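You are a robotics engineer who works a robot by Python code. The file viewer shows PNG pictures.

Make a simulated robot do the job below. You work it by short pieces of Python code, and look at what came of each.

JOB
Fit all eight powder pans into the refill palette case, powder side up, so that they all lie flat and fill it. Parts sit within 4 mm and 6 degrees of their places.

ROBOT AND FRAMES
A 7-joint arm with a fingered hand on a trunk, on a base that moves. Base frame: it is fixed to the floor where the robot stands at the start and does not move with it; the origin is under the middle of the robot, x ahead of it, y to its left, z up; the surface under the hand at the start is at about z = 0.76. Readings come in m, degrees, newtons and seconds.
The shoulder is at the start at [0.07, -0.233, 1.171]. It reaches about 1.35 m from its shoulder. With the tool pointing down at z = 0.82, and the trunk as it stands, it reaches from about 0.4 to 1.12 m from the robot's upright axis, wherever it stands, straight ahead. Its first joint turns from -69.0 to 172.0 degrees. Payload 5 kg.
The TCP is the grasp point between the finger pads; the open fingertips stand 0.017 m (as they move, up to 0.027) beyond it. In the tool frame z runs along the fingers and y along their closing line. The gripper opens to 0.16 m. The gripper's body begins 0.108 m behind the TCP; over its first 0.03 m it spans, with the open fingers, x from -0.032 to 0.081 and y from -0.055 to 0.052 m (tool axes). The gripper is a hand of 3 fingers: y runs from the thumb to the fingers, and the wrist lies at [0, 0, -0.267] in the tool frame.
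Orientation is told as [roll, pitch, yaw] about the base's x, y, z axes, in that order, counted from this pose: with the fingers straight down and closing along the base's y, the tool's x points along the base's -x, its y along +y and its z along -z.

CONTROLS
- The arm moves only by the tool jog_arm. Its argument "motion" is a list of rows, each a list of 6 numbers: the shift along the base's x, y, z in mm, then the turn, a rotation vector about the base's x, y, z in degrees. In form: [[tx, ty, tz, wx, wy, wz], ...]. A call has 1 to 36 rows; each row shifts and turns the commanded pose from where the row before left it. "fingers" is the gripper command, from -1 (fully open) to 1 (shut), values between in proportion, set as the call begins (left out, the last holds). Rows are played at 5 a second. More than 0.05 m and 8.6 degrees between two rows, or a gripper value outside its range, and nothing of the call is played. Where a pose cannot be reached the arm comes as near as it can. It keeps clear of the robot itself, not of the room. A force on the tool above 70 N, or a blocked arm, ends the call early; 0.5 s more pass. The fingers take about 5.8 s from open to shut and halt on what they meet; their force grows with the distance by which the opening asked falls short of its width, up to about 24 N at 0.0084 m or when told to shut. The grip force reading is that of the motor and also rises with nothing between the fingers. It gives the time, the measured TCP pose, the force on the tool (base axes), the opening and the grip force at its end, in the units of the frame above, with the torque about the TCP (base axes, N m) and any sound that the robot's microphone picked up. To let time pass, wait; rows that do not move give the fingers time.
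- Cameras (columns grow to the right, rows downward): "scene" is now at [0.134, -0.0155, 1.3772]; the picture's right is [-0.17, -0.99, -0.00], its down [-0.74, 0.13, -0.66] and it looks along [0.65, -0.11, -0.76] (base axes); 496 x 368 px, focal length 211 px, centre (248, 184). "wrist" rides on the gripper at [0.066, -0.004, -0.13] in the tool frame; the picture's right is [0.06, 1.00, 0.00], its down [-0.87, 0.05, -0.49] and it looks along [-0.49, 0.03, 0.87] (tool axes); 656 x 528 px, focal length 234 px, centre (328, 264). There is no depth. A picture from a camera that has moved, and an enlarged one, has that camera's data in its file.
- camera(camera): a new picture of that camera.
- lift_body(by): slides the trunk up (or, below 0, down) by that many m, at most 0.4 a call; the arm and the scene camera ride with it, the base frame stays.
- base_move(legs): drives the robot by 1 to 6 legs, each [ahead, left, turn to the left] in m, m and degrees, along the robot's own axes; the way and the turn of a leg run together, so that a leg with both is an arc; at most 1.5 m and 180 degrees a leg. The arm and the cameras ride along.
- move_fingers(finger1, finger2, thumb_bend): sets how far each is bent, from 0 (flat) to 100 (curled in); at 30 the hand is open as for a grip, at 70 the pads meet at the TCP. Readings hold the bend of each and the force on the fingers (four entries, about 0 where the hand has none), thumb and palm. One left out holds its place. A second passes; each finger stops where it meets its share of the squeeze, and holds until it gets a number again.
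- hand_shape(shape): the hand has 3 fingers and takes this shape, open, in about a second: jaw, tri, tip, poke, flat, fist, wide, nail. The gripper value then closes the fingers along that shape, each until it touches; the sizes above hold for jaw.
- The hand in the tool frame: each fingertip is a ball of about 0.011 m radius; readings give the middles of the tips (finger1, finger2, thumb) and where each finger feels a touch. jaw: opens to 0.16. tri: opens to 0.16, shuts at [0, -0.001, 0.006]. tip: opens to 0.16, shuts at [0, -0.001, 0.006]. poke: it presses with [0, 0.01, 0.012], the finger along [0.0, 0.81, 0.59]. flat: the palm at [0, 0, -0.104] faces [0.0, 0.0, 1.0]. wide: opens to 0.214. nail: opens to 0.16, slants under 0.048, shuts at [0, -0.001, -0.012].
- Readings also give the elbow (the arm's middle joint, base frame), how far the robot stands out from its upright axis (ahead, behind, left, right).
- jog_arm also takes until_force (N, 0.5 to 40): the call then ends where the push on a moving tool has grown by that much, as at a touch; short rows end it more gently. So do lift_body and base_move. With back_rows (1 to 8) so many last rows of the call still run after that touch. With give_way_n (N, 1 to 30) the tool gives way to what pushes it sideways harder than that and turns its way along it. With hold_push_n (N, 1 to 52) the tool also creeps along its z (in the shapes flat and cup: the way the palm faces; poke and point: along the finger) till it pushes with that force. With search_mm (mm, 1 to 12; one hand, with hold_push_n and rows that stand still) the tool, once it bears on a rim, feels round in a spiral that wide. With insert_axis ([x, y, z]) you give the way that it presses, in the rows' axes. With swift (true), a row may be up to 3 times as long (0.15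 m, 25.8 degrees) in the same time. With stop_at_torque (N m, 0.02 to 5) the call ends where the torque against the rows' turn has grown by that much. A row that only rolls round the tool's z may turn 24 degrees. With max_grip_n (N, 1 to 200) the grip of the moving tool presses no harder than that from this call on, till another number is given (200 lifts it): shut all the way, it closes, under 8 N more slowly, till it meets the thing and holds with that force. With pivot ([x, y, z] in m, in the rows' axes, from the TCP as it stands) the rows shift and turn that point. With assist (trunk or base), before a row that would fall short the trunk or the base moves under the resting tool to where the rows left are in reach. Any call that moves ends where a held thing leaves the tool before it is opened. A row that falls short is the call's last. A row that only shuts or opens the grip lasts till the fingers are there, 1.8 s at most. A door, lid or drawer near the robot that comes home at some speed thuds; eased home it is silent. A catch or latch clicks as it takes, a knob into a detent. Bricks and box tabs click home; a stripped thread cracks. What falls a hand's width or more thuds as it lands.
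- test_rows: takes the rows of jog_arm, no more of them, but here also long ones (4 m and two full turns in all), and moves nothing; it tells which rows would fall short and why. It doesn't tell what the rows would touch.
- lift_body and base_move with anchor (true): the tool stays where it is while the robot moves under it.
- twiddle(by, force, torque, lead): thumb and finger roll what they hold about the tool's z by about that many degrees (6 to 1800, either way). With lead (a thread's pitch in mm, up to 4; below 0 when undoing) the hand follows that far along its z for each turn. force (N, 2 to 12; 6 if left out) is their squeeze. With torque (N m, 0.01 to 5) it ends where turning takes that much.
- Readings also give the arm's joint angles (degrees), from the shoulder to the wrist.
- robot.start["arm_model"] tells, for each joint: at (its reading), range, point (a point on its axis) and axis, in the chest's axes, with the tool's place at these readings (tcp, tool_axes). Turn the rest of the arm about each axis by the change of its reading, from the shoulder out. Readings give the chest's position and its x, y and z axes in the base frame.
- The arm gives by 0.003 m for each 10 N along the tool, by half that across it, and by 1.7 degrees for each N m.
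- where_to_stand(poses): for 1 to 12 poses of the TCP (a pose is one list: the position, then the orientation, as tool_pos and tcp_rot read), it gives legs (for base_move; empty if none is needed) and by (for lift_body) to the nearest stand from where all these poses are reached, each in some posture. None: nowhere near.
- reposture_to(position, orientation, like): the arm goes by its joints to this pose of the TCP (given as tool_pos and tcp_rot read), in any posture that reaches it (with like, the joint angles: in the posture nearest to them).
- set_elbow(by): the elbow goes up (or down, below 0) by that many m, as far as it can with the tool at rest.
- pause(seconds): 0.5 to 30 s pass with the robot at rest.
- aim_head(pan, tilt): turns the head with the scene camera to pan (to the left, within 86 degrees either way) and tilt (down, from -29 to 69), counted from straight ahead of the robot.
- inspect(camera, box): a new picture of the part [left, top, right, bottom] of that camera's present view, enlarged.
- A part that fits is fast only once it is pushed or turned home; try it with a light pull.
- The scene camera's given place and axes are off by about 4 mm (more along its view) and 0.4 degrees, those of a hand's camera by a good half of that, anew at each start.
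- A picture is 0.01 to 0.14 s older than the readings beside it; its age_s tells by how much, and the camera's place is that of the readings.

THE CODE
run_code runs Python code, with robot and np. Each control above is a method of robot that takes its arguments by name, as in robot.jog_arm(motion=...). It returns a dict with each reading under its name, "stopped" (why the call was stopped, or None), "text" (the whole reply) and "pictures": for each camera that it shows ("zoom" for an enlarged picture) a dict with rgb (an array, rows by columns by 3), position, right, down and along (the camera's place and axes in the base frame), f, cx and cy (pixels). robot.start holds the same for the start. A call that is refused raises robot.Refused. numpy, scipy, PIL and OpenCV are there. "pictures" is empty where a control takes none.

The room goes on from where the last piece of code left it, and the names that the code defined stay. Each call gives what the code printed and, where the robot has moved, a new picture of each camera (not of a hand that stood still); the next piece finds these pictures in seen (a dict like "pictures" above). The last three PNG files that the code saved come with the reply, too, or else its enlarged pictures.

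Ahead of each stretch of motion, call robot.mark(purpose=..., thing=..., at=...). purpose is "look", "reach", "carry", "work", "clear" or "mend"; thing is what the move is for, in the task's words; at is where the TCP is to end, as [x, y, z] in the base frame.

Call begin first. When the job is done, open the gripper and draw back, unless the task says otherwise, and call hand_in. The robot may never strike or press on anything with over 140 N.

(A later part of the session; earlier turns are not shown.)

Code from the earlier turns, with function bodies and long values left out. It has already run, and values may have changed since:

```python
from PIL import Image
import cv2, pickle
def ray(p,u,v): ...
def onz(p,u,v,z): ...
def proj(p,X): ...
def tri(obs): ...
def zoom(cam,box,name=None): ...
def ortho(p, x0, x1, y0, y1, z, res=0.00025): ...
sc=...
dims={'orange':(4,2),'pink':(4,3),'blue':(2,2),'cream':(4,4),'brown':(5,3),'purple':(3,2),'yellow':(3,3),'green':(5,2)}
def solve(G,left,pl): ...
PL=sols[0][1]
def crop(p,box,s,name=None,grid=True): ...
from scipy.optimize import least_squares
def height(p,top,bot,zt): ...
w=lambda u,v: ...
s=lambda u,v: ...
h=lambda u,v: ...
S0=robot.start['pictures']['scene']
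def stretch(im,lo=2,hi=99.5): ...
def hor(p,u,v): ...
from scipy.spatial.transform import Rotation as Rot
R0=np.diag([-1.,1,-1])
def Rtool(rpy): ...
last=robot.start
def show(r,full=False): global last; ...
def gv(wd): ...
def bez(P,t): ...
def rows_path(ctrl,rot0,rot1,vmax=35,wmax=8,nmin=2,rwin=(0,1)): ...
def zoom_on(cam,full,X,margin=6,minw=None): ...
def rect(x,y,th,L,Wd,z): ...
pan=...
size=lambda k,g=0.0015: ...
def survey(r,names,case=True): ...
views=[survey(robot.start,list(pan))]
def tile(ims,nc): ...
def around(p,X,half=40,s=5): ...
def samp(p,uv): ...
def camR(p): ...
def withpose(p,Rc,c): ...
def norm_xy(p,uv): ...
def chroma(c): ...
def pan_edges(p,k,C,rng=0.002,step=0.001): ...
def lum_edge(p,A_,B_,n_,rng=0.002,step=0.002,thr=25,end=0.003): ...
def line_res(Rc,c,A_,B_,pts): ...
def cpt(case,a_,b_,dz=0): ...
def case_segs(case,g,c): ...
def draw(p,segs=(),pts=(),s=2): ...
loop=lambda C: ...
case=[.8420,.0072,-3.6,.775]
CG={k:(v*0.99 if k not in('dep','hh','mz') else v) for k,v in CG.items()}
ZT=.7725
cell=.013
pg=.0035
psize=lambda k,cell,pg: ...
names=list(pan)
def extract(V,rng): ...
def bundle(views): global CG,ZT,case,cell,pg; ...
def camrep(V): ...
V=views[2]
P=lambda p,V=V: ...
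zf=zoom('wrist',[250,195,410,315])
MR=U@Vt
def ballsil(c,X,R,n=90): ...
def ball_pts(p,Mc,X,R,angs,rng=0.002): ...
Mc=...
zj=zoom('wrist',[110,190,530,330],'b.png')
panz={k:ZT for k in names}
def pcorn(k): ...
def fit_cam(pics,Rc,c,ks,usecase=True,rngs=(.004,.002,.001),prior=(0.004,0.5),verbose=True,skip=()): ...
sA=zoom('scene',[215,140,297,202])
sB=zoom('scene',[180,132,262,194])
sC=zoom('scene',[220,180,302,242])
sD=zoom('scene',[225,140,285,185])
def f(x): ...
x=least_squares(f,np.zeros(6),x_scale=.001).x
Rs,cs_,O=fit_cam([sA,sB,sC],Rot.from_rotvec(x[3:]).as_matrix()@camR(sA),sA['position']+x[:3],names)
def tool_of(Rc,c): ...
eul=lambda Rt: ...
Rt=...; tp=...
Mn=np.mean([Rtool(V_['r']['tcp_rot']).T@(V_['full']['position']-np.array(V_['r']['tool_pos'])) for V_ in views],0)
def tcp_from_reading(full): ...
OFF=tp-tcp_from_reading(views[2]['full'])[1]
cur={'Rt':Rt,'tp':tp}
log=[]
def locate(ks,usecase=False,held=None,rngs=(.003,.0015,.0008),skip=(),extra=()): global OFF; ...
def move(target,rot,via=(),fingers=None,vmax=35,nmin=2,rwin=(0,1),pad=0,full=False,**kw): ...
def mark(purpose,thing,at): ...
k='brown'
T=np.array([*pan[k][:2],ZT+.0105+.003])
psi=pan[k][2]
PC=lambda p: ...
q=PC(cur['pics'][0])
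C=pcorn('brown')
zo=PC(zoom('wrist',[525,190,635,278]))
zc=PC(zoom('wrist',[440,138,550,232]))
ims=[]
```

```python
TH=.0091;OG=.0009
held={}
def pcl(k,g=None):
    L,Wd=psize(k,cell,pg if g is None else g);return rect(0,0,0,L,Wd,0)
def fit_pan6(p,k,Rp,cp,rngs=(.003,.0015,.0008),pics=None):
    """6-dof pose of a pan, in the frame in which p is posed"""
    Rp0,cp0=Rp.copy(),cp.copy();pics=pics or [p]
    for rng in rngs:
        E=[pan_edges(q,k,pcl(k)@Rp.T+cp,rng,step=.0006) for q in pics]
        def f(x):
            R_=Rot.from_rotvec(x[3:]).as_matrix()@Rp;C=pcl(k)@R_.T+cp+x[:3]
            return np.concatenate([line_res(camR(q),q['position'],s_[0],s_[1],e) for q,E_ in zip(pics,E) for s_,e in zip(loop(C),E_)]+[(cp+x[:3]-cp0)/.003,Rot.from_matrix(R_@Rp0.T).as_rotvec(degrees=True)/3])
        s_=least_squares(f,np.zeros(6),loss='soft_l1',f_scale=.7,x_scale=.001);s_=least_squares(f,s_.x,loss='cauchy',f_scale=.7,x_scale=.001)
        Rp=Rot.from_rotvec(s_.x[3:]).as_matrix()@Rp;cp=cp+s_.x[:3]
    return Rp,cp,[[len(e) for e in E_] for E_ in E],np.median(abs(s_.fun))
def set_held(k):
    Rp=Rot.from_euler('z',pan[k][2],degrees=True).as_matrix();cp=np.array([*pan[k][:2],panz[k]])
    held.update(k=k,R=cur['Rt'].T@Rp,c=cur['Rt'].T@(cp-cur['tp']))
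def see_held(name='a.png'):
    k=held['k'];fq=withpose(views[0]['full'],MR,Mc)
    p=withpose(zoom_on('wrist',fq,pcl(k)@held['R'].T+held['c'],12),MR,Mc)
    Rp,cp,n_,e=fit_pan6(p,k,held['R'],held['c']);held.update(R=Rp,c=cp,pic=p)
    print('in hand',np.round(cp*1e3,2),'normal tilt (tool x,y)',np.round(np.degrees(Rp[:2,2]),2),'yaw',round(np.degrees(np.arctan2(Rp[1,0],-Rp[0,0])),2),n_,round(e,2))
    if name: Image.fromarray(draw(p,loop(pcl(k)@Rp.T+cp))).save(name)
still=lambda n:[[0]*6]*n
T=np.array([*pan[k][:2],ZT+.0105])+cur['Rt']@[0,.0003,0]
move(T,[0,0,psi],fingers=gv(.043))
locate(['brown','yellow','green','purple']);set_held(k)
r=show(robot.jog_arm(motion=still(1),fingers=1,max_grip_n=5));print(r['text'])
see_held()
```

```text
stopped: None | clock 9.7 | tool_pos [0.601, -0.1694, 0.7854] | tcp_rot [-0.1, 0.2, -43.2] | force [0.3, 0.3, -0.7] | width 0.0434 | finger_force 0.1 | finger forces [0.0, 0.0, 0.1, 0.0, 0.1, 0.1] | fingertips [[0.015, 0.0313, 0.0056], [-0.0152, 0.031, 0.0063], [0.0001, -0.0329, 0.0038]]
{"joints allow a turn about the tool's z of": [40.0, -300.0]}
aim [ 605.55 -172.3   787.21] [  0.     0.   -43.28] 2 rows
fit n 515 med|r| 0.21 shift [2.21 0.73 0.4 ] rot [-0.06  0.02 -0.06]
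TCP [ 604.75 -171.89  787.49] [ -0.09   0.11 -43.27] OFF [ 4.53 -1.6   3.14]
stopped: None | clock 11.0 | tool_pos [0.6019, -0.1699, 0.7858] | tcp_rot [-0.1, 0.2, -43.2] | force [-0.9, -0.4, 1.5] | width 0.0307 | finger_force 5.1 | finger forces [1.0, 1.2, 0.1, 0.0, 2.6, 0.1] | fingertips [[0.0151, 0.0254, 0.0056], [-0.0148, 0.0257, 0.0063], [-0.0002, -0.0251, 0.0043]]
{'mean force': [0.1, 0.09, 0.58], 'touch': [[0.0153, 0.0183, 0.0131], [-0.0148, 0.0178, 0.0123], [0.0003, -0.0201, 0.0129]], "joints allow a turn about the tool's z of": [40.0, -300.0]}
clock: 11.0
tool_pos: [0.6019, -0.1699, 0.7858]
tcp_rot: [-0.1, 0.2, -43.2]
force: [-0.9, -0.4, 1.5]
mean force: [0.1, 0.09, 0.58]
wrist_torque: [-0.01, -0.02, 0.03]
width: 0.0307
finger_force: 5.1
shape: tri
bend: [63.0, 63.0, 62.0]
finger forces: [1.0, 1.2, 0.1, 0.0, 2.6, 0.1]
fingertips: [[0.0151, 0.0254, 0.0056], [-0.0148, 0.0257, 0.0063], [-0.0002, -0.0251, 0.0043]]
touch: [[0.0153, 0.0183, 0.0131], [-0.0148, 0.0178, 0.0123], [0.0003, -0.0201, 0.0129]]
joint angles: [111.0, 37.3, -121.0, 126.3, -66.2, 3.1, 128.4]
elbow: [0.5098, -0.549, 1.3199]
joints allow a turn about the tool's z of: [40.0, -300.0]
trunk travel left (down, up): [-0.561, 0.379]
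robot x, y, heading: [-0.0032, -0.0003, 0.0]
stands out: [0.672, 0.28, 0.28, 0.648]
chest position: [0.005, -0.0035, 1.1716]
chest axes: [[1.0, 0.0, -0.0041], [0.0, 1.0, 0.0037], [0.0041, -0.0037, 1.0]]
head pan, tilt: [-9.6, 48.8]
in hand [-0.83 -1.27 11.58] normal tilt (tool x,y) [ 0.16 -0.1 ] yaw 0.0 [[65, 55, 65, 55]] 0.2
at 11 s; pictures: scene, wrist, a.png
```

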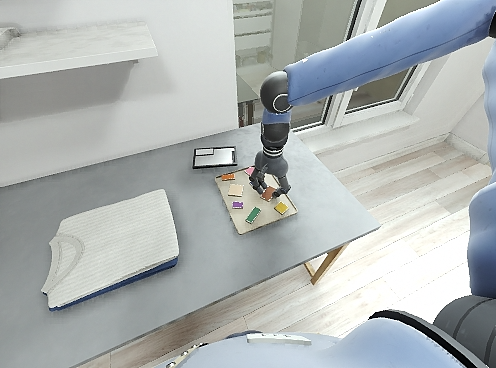

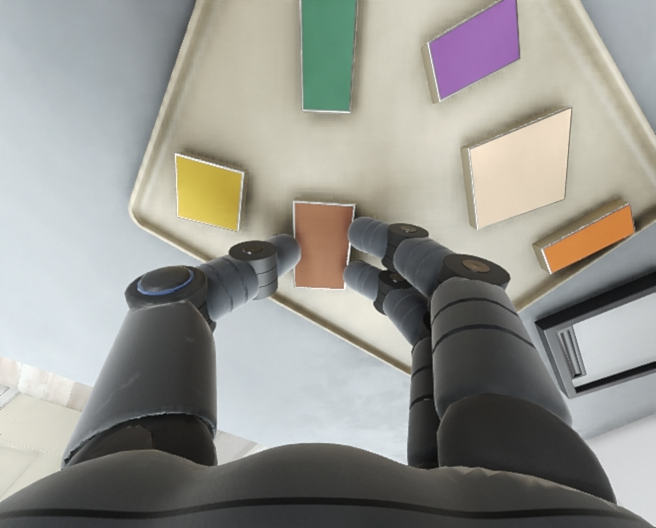

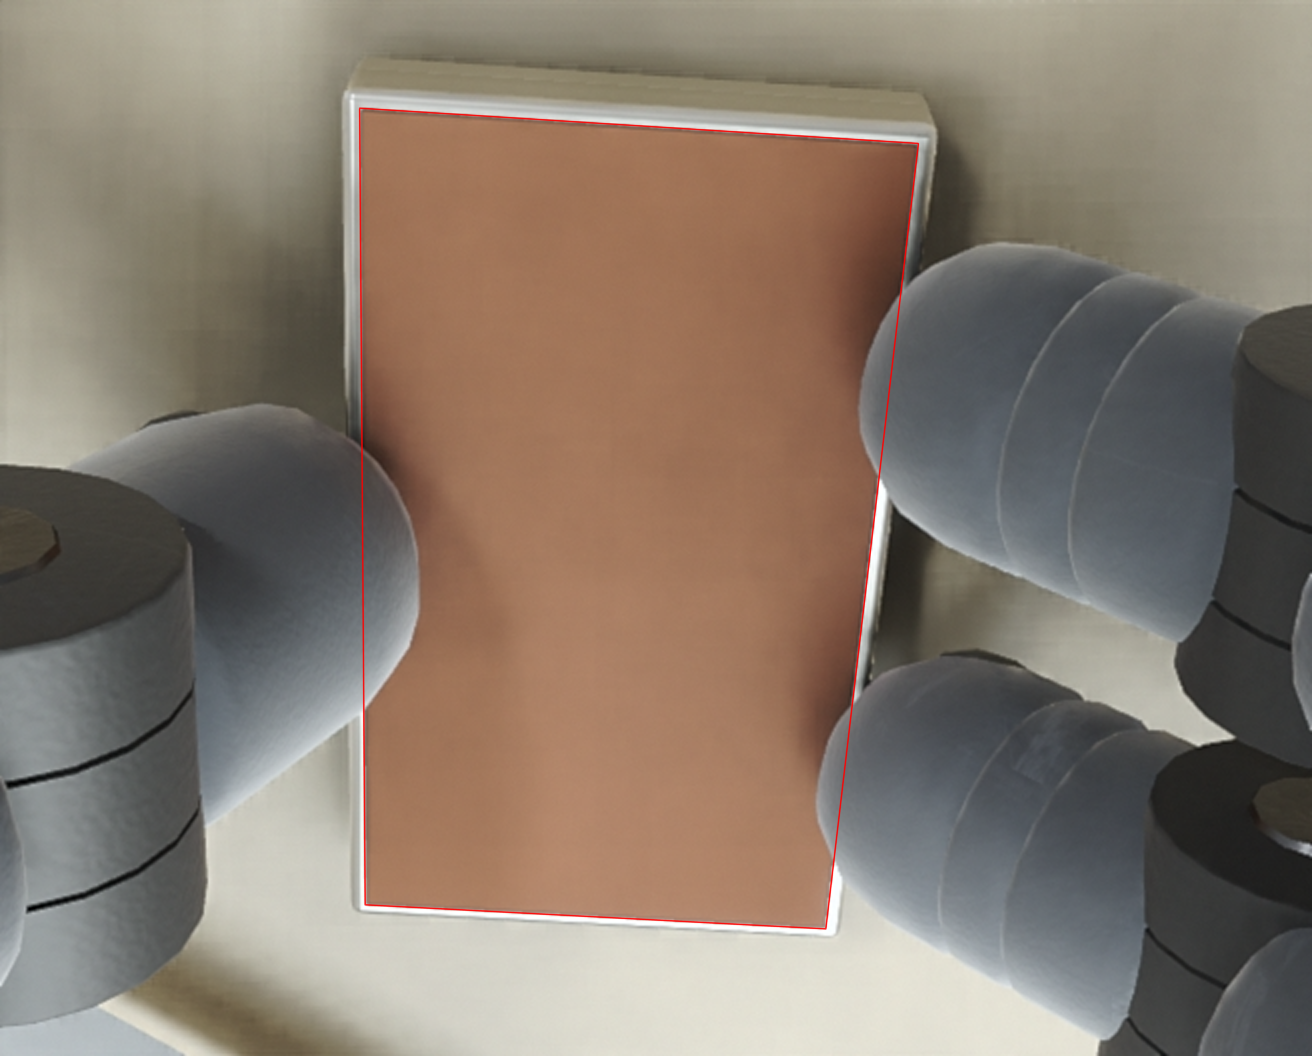

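```python
def fit_pan_flat(pics,k,z,x0,freesize=False,freez=False,rngs=(.003,.0015,.0008)):
    x=np.r_[x0,z,pg,pg]
    mk=lambda x:rect(x[0],x[1],x[2],dims[k][0]*cell-x[4],dims[k][1]*cell-x[5],x[3])
    free=[0,1,2]+([3] if freez else [])+([4,5] if freesize else []);xi=x.copy()
    for rng in rngs:
        E=[pan_edges(q,k,mk(x),rng) for q in pics]
        def f(y):
            x_=x.copy();x_[free]=y
            return np.concatenate([line_res(camR(q),q['position'],s_[0],s_[1],e) for q,E_ in zip(pics,E) for s_,e in zip(loop(mk(x_)),E_)]+[(x_-xi)/[.01,.01,10,.005,.002,.002]])
        s_=least_squares(f,x[free],loss='soft_l1',f_scale=.7,x_scale='jac');s_=least_squares(f,s_.x,loss='cauchy',f_scale=.7,x_scale='jac');x[free]=s_.x
    return x,np.sum([[len(e) for e in E_] for E_ in E],0),np.median(abs(s_.fun))
for L_ in log:
    for p,k_ in zip(L_['pics'],['brown','yellow','green','purple']):
        x,n_,e=fit_pan_flat([withpose(p,L_['Rc'],L_['c'])],k_,ZT,pan[k_],True);print(k_,np.round((x[:2]-pan[k_][:2])*1e3,2),round(x[2]-pan[k_][2],2),np.round(x[4:]*1e3,2),n_,round(e,2))
locate(['cream','yellow','green','purple','orange'])
Rp=cur['Rt']@held['R'];cp=cur['tp']+cur['Rt']@held['c'];print(np.round(cp*1e3,2),Rot.from_matrix(Rp).as_euler('xyz',degrees=True))
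```

```text
brown [ 0.01 -0.  ] 0.07 [3.05 3.1 ] [59 33 59 33] 0.18
yellow [-0.01 -0.01] -0.0 [3.12 3.11] [33 33 33 33] 0.09
green [0.   0.02] -0.01 [3.08 3.03] [39  0 37 20] 0.15
purple [-0.04 -0.1 ] 0.12 [2.85 3.13] [28 20 34 19] 0.18
brown [ 0.01 -0.01] 0.04 [3.05 3.11] [59 33 59 33] 0.15
yellow [-0.01 -0.  ] 0.01 [3.11 3.11] [33 33 33 33] 0.09
green [-0.    0.01] 0.03 [3.08 3.03] [38  0 37 20] 0.18
purple [-0.05 -0.12] 0.17 [2.8  3.12] [27 20 34 19] 0.23
fit n 685 med|r| 0.32 shift [ 0.19 -0.69 -0.22] rot [-0.   -0.02 -0.02]
TCP [ 604.79 -171.98  788.17] [ -0.11   0.12 -43.29] OFF [ 4.75 -2.32  2.94]
[ 604.49 -173.47  776.59] [-5.96112650e-03 -3.33311120e-02 -4.32924481e+01]
at 11 s; pictures: 094_zoom.png, 095_zoom.png, 096_zoom.png
```

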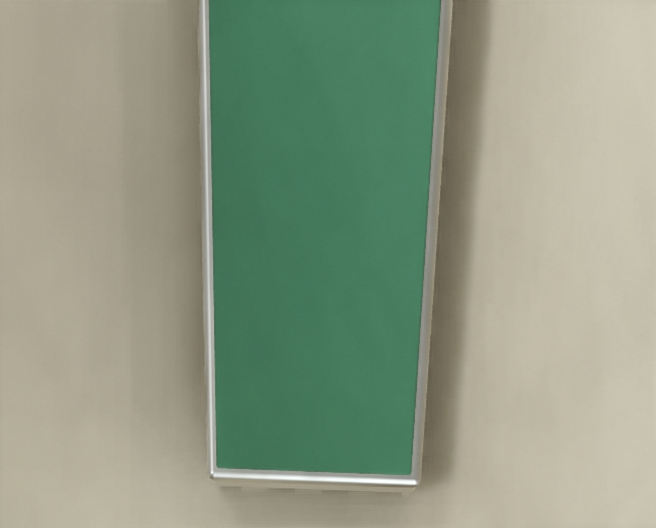

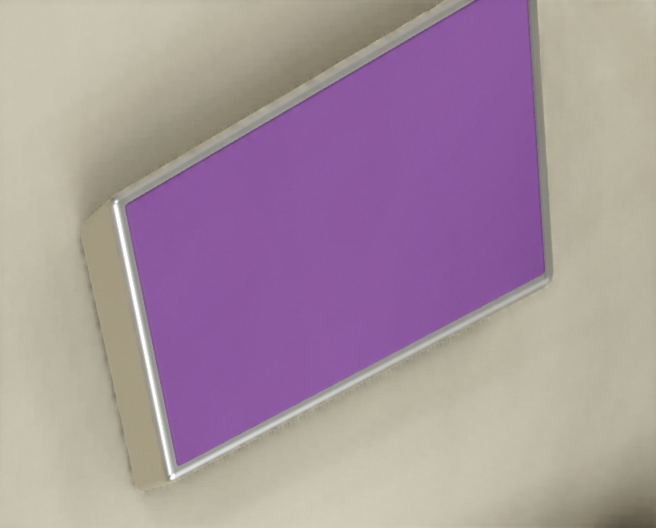

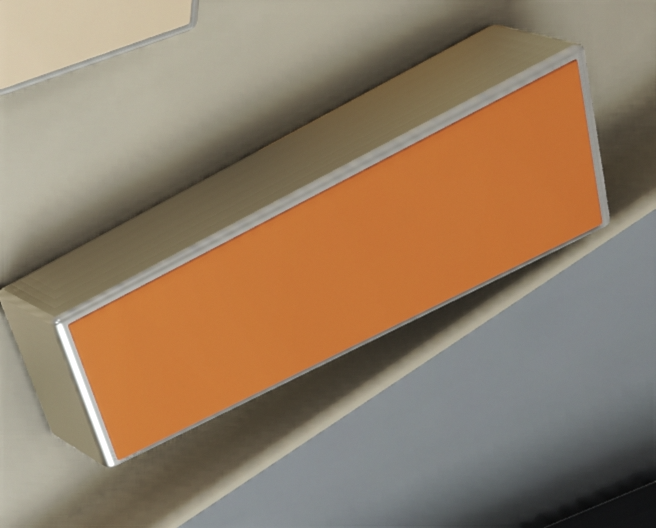

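```python
pan[k]=[cp[0],cp[1],-43.29]
T=np.array([*pan[k][:2],ZT+.0085])+cur['Rt']@[0,.0003,0]
cur['tp']=cur['tp']-[0,0,.0007]
mark('mend','brown powder pan',T)
show(robot.jog_arm(motion=still(1),fingers=gv(.043)))
move(T,[1.8,0,psi],nmin=3)
locate(['brown','yellow','green','purple']);set_held(k);print(held['c'])
Image.fromarray(cur['pics'][0]['rgb']).save('a.png')
```

```text
stopped: None | clock 12.3 | tool_pos [0.6006, -0.1693, 0.7859] | tcp_rot [-0.1, 0.2, -43.2] | force [-0.1, 0.5, -0.3] | width 0.0424 | finger_force 0.1 | finger forces [0.0, 0.0, 0.0, 0.1, 0.0, 0.0] | fingertips [[0.0155, 0.0321, 0.0071], [-0.0147, 0.0319, 0.0058], [0.0003, -0.0342, 0.0048]]
{'mean force': [-0.07, -0.07, 1.17], "joints allow a turn about the tool's z of": [40.0, -300.0]}
stopped: None | clock 13.0 | tool_pos [0.6003, -0.1716, 0.7848] | tcp_rot [1.5, -0.1, -43.3] | force [-1.2, 1.2, 3.8] | width 0.042 | finger_force 0.0 | finger forces [0.1, 0.0, 0.0, 0.0, 4.4, 0.1] | fingertips [[0.0155, 0.0321, 0.0071], [-0.0147, 0.0319, 0.0058], [0.0003, -0.0342, 0.0048]]
{'touch': [None, None, [0.001, -0.0381, 0.0197]], "joints allow a turn about the tool's z of": [40.0, -300.0]}
aim [ 604.7  -173.25  785.21] [  1.8    0.   -43.28] 3 rows
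fit n 504 med|r| 0.25 shift [-0.42 -0.57 -0.29] rot [-0.08 -0.15 -0.08]
TCP [ 605.34 -173.43  786.23] [  1.5   -0.21 -43.28] OFF [ 4.6  -3.14  2.84]
[ 0.00062255 -0.00086295  0.00950696]
at 13 s; pictures: scene, wrist, a.png
```

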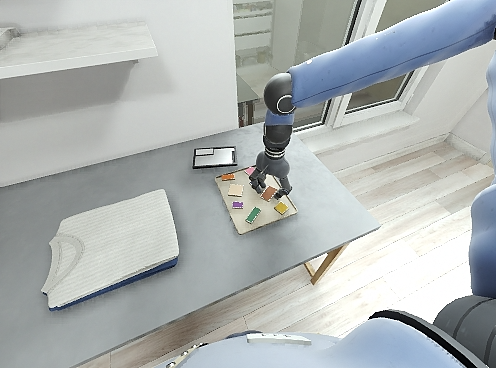

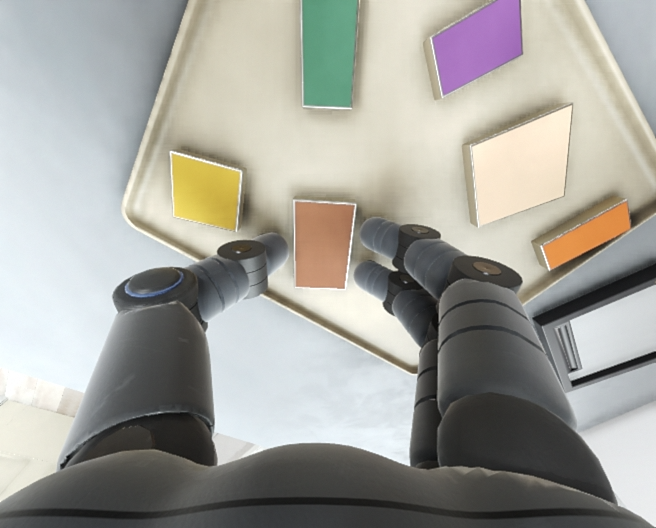

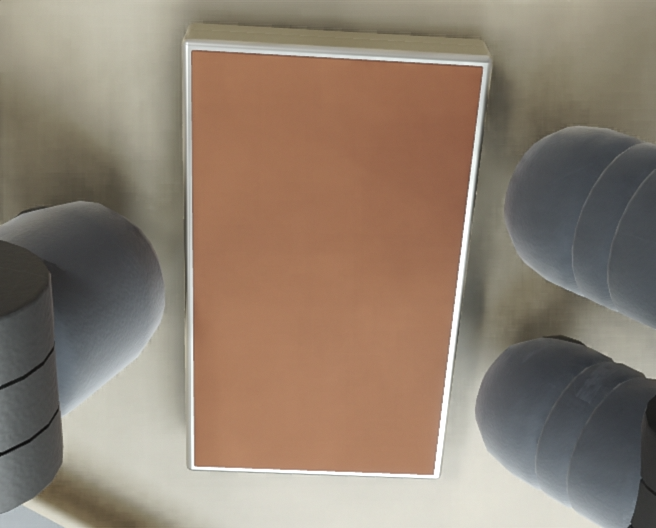

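```python
cur['tp']=cur['tp']-[0,0,.001];cur['Rt']=Rtool([1.8,-0.2,-43.28])
T=np.array([*pan[k][:2],ZT+.0163])+Rtool([0,0,psi])@[0,.0026,0]
mark('reach','brown powder pan',T)
move(T,[0,0,psi],nmin=2,fingers=gv(.037))
locate(['brown','yellow','green','purple']);set_held(k);print(held['c'])
if .0157<held['c'][2]<.0170:
    r=show(robot.jog_arm(motion=still(1),fingers=1,max_grip_n=5));see_held()
p=zoom('scene',[245,165,305,210]);Image.fromarray((255*(p['rgb']/255.)**0.7).astype(np.uint8)).resize((992,736),Image.LANCZOS).save('c.png')
```

```text
stopped: None | clock 13.9 | tool_pos [0.6047, -0.1708, 0.7897] | tcp_rot [0.1, 0.1, -43.3] | force [0.1, 0.7, 1.3] | width 0.0363 | finger_force 0.1 | finger forces [0.0, 0.0, 0.0, 0.0, 0.1, 0.0] | fingertips [[0.0153, 0.0305, 0.006], [-0.0152, 0.0296, 0.0058], [0.0004, -0.03, 0.0048]]
{"joints allow a turn about the tool's z of": [40.0, -300.0]}
aim [ 606.27 -171.58  793.01] [  0.     0.   -43.28] 2 rows
fit n 510 med|r| 0.25 shift [-0.02  1.16  0.56] rot [-0.02 -0.01 -0.08]
TCP [ 607.22 -172.7   792.54] [-1.000e-02 -4.000e-02 -4.333e+01] OFF [ 4.52 -2.1   3.42]
[ 0.00146359 -0.00243583  0.0158299 ]
stopped: None | clock 15.4 | tool_pos [0.6046, -0.1706, 0.7898] | tcp_rot [0.1, 0.1, -43.3] | force [-0.7, 0.0, 0.4] | width 0.0146 | finger_force 5.5 | finger forces [2.6, 2.7, 0.0, 0.0, 4.9, 0.1] | fingertips [[0.0155, 0.0188, 0.0076], [-0.0143, 0.0193, 0.0069], [-0.0003, -0.0193, 0.0052]]
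{'mean force': [0.12, 0.03, 0.49], 'touch': [[0.0143, 0.0168, 0.0182], [-0.0151, 0.0169, 0.0181], [0.0003, -0.0208, 0.0181]], "joints allow a turn about the tool's z of": [40.0, -300.0]}
in hand [ 1.29 -2.61 15.59] normal tilt (tool x,y) [-0.08  0.21] yaw 0.04 [[24, 55, 39, 50]] 0.17
at 15 s; pictures: scene, wrist, a.png, c.png
```

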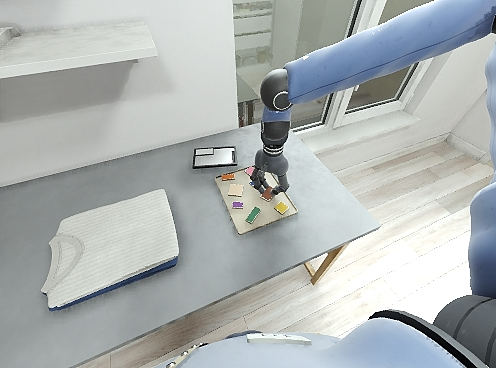

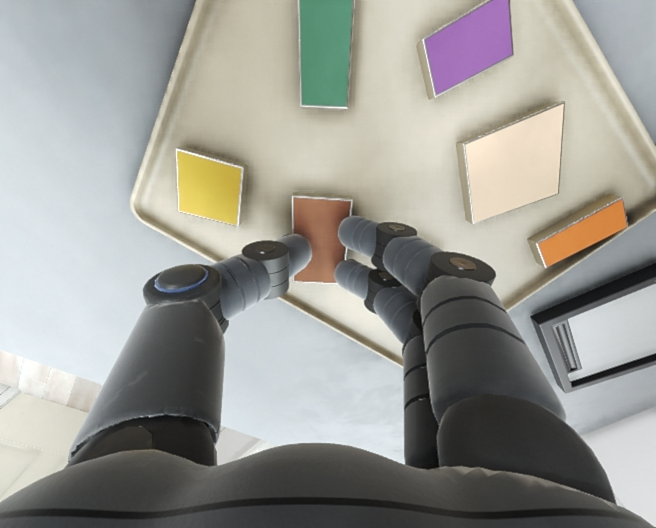

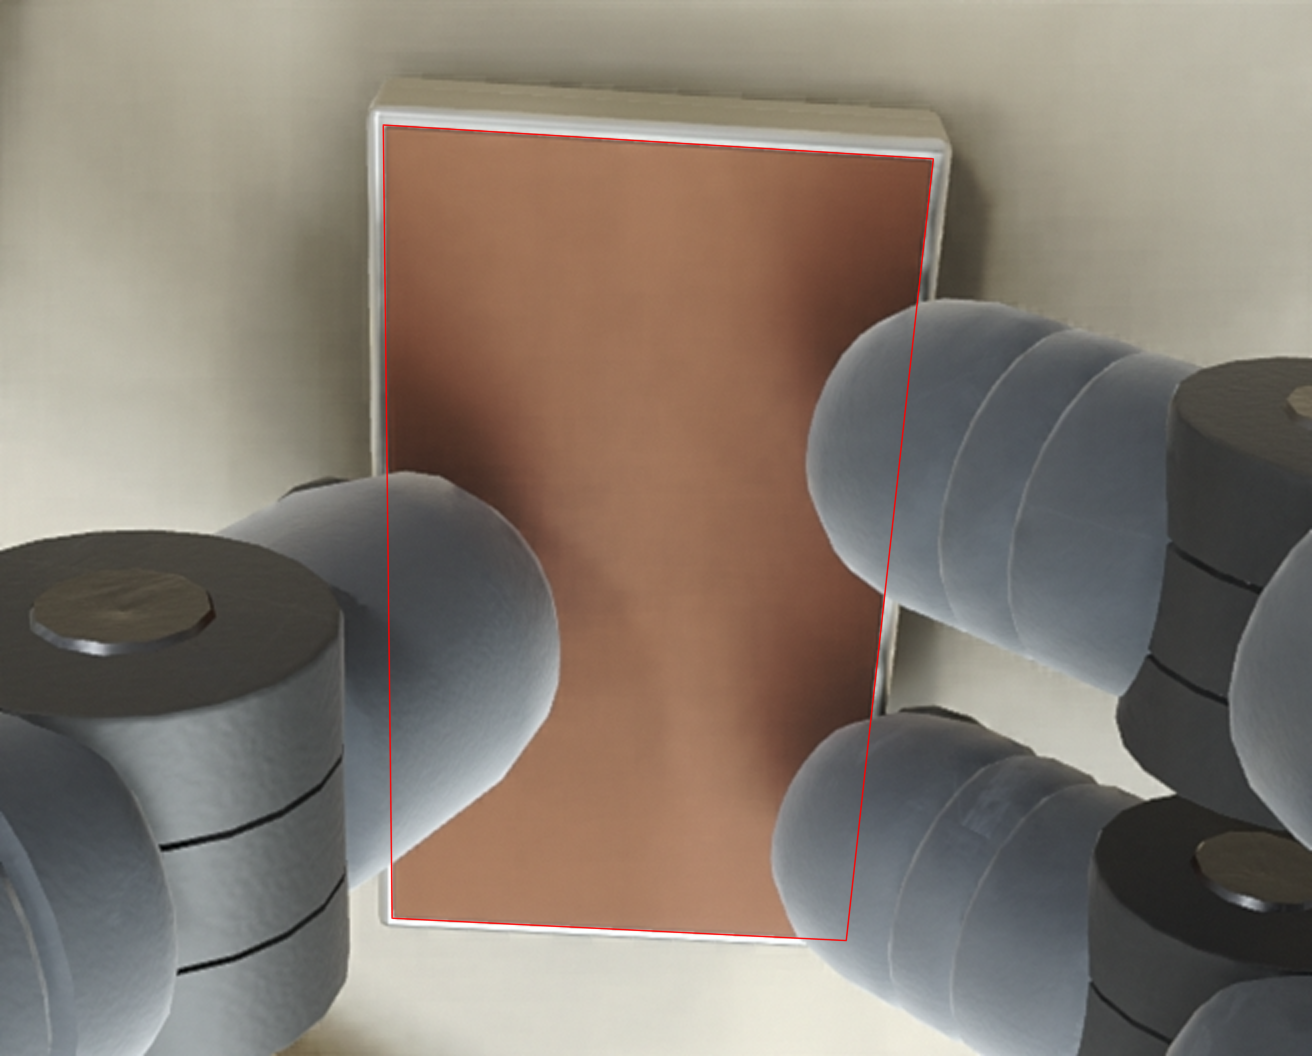

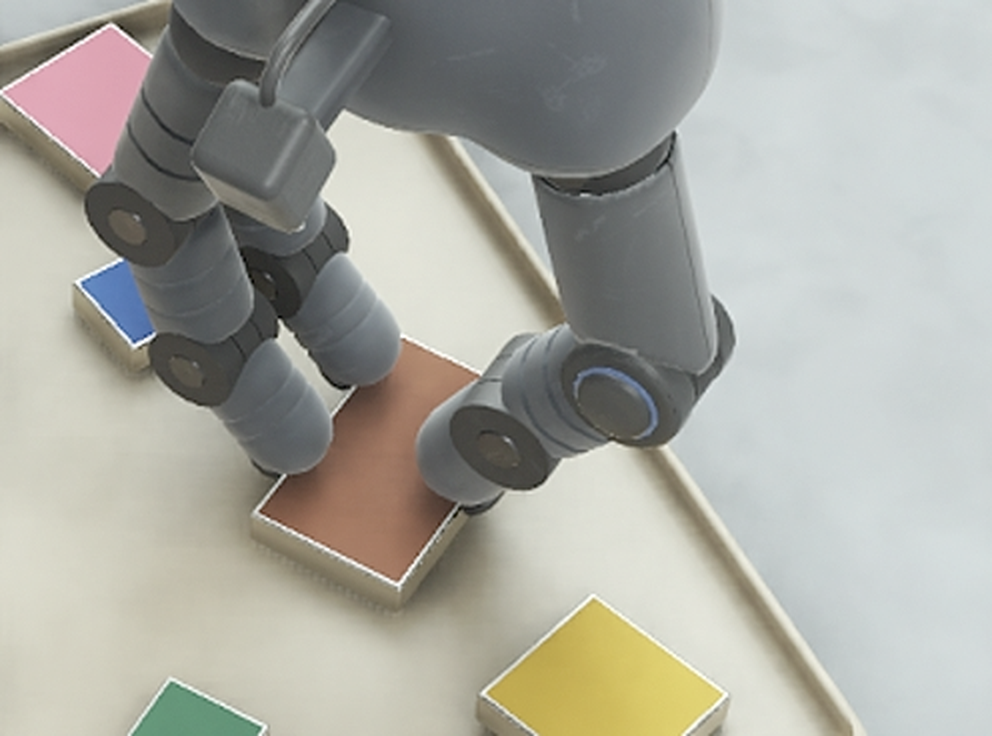

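```python
ZF=case[3]-CG['dep']/1e3;ZS=ZF+TH
print('floor',ZF,'seated top',ZS)
def osize(k):
    u,v,w_,h_=PL[k];return (h_*cell-OG)*1e3,(w_*cell-OG)*1e3   # along a (far), along b (left), mm
def tocase(X):
    d=(np.array(X)[...,:2]-case[:2])*1e3;c_,s_=np.cos(np.radians(case[2])),np.sin(np.radians(case[2]))
    return np.stack([c_*d[...,0]+s_*d[...,1],-s_*d[...,0]+c_*d[...,1]],-1)
sa,sb=osize('brown');goal=cpt(case,(CG['an']+CG['am'])/2,CG['bl']-sb/2-1.5)
mark('carry','brown powder pan',[goal[0],goal[1],ZS+.016])
move(cur['tp']+[0.002,0.002,.018],[0,0,psi],vmax=8)
see_held()
```

```text
floor 0.7706978041274034 seated top 0.7797978041274034
stopped: None | clock 16.3 | tool_pos [0.6046, -0.1705, 0.8071] | tcp_rot [0.1, 0.0, -43.3] | force [-0.3, 0.2, -1.1] | width 0.0143 | finger_force 5.4 | finger forces [2.5, 2.5, 0.0, 0.0, 4.9, 0.1] | fingertips [[0.0155, 0.0188, 0.0076], [-0.0143, 0.0193, 0.0069], [-0.0003, -0.0193, 0.0052]]
{'touch': [[0.0145, 0.0165, 0.018], [-0.0152, 0.0177, 0.0179], [0.0005, -0.021, 0.0185]], "joints allow a turn about the tool's z of": [40.0, -300.0]}
aim [ 609.22 -170.7   810.54] [  0.     0.   -43.28] 3 rows
in hand [ 1.33 -2.59 15.57] normal tilt (tool x,y) [-0.16  0.14] yaw 0.03 [[20, 55, 36, 50]] 0.15
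at 16 s; pictures: scene, wrist, a.png
```

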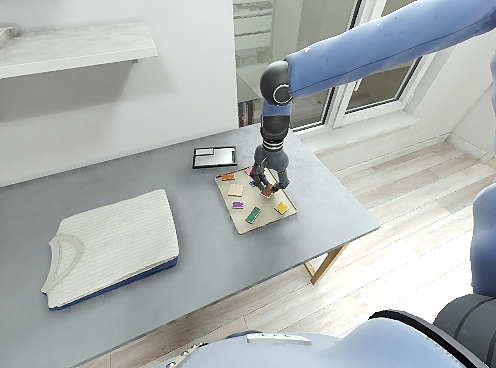

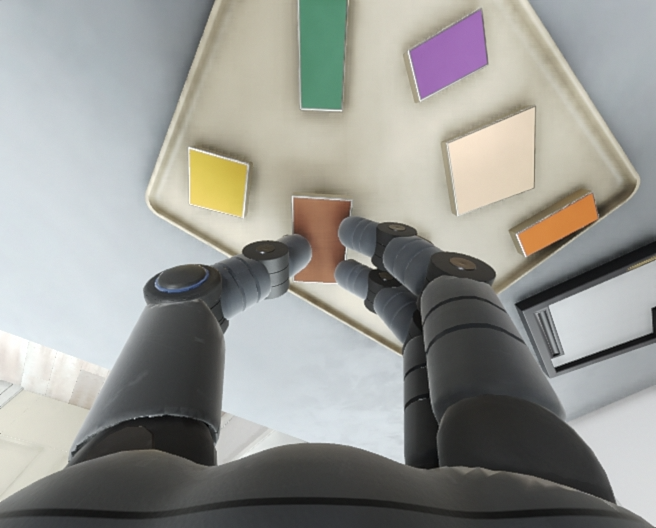

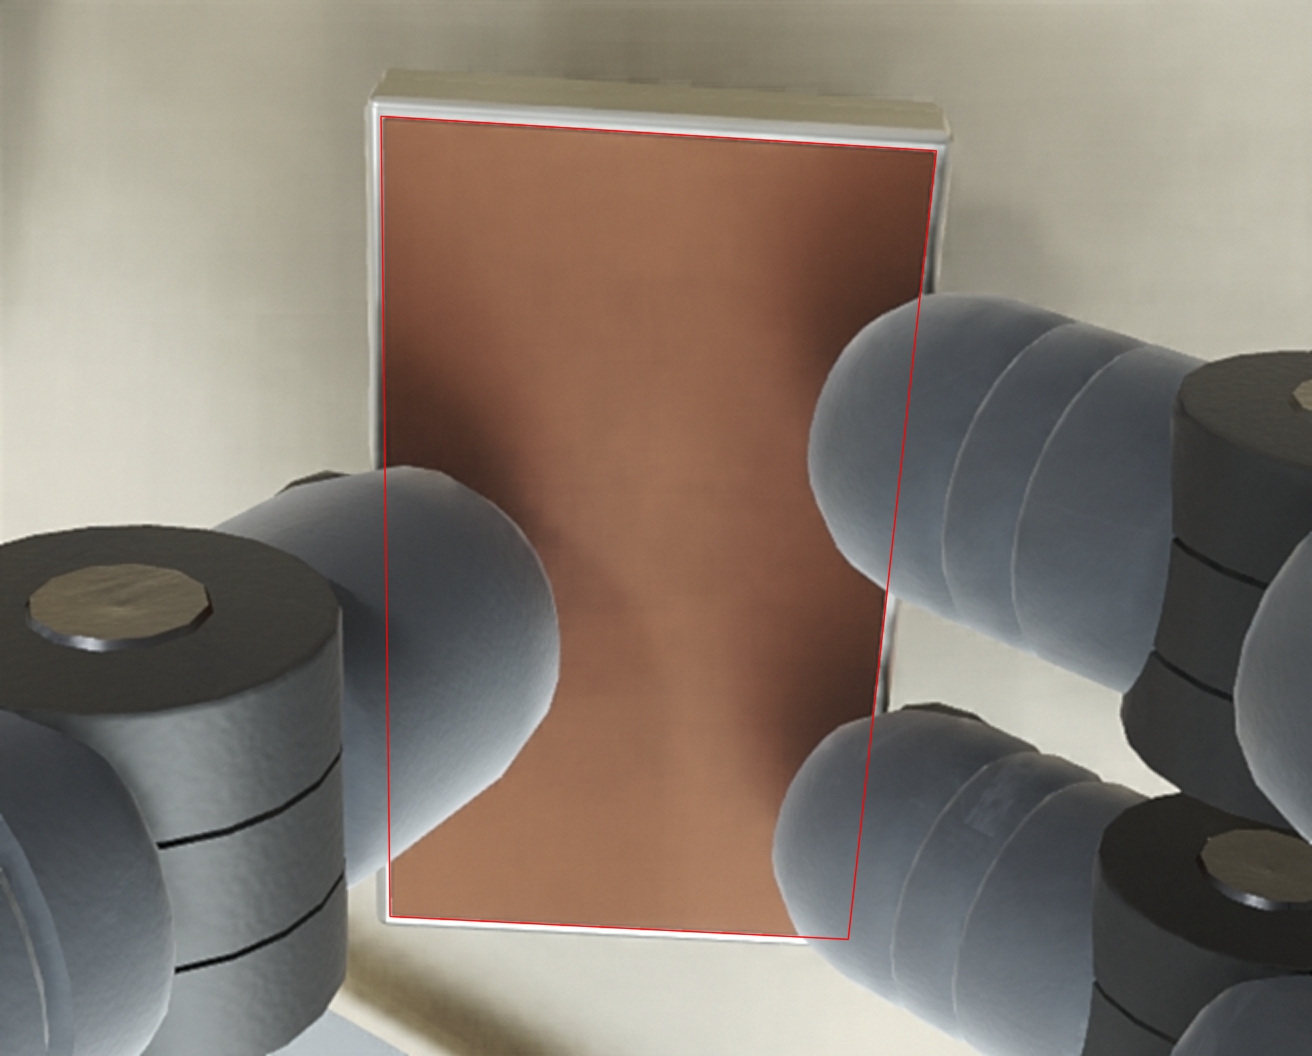

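```python
def goal_pose(a_,b_,ztop,dth=0,psi_hint=None):
    """tool pose that puts the held pan flat at case coordinates a_, b_"""
    k=held['k'];u,v,w_,h_=PL[k];base=case[2]+dth+(0 if h_>=w_ else 90);best=None
    if psi_hint is None: psi_hint=eul(cur['Rt'])[2]
    for j in range(-4,5):
        if w_!=h_ and j%2: continue
        Rt=Rot.from_euler('z',base+90*j,degrees=True).as_matrix()@held['R'].T;e=abs((eul(Rt)[2]-psi_hint+180)%360-180)
        if best is None or e<best[0]: best=(e,Rt)
    X=cpt(case,a_,b_);X[2]=ztop
    return X-best[1]@held['c'],eul(best[1])
def report_held():
    k=held['k'];Rp=cur['Rt']@held['R'];cp=cur['tp']+cur['Rt']@held['c'];C=pcl(k,OG)@Rp.T+cp;ab=tocase(C)
    th=(np.degrees(np.arctan2(Rp[1,0],Rp[0,0]))-case[2]+45)%90-45
    print(k,'centre a,b',np.round(tocase(cp),2),'above seat',round((cp[2]-ZS)*1e3,2),'turn',round(th,2),'a',np.round(np.sort(ab[:,0]),2),'b',np.round(np.sort(ab[:,1]),2),'corner z',np.round((C[:,2]-ZS)*1e3,2))
    return Rp,cp
def show_case(name='b.png'):
    Image.fromarray(tile([draw(PC(p),case_segs(case,CG,cur['c']),s=1) for p in cur['pics']],2)).save(name)
ga,gb=(CG['an']+CG['am'])/2,CG['bl']-sb/2
T,rot=goal_pose(ga,gb-6,ZS+.011,psi_hint=0)
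move(T,rot,via=[cur['tp']+[.02,.02,.03],T+[-.03,-.04,.025]],vmax=35,full=True)
locate([],True);see_held();report_held();show_case()
for A_,B_,e,nm in cur['O']: print(nm,len(e),round(np.median(line_res(cur['Rc'],cur['c'],A_,B_,e)),1),end='; ')
```

```text
stopped: None | clock 19.4 | tool_pos [0.8236, 0.0728, 0.8044] | tcp_rot [0.4, 0.1, -3.5] | force [-0.2, 0.3, 0.0] | width 0.0144 | finger_force 5.2 | finger forces [2.6, 2.5, 0.0, 0.0, 5.0, 0.0] | fingertips [[0.0155, 0.0188, 0.0076], [-0.0143, 0.0193, 0.0069], [-0.0003, -0.0193, 0.0052]] | joint angles [108.7, 6.9, -121.0, 85.4, -62.6, 20.5, 81.9] | elbow [0.6087, -0.2688, 1.3317] | chest position [0.006, -0.0031, 1.1699] | robot x, y, heading [-0.0032, -0.0003, 0.0]
{'touch': [[0.015, 0.0167, 0.0181], [-0.0156, 0.017, 0.0175], [0.0005, -0.0213, 0.019]], "joints allow a turn about the tool's z of": [100.0, -270.0]}
aim [827.65  70.01 806.37] [ 0.14 -0.16 -3.64] 13 rows
fit n 353 med|r| 0.3 shift [ 0.54 -0.85 -0.86] rot [0.05 0.01 0.09]
TCP [827.04  70.15 807.4 ] [ 0.44  0.09 -3.42] OFF [ 5.05 -2.73  2.56]
in hand [ 1.33 -2.59 15.57] normal tilt (tool x,y) [-0.16  0.14] yaw 0.03 [[0, 0, 0, 0]] 0.0
brown centre a,b [-19.88  59.64] above seat 12.01 turn 0.22 a [-51.9  -51.75  11.99  12.14] b [40.53 40.78 78.5  78.75] corner z [11.98 12.25 12.05 11.78]
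c0 11 -5.3; c7 42 -0.0; c11 10 0.4; c6 36 -3.5; c7 37 0.1; c9 42 -0.3; c0 5 -4.8; c10 50 0.1; c11 6 0.7; c12 11 1.3; c13 34 0.5; c3 4 -0.1; c6 20 -3.5; c9 31 -0.0; c10 8 0.0;
at 19 s; pictures: scene, wrist, a.png, b.png
```

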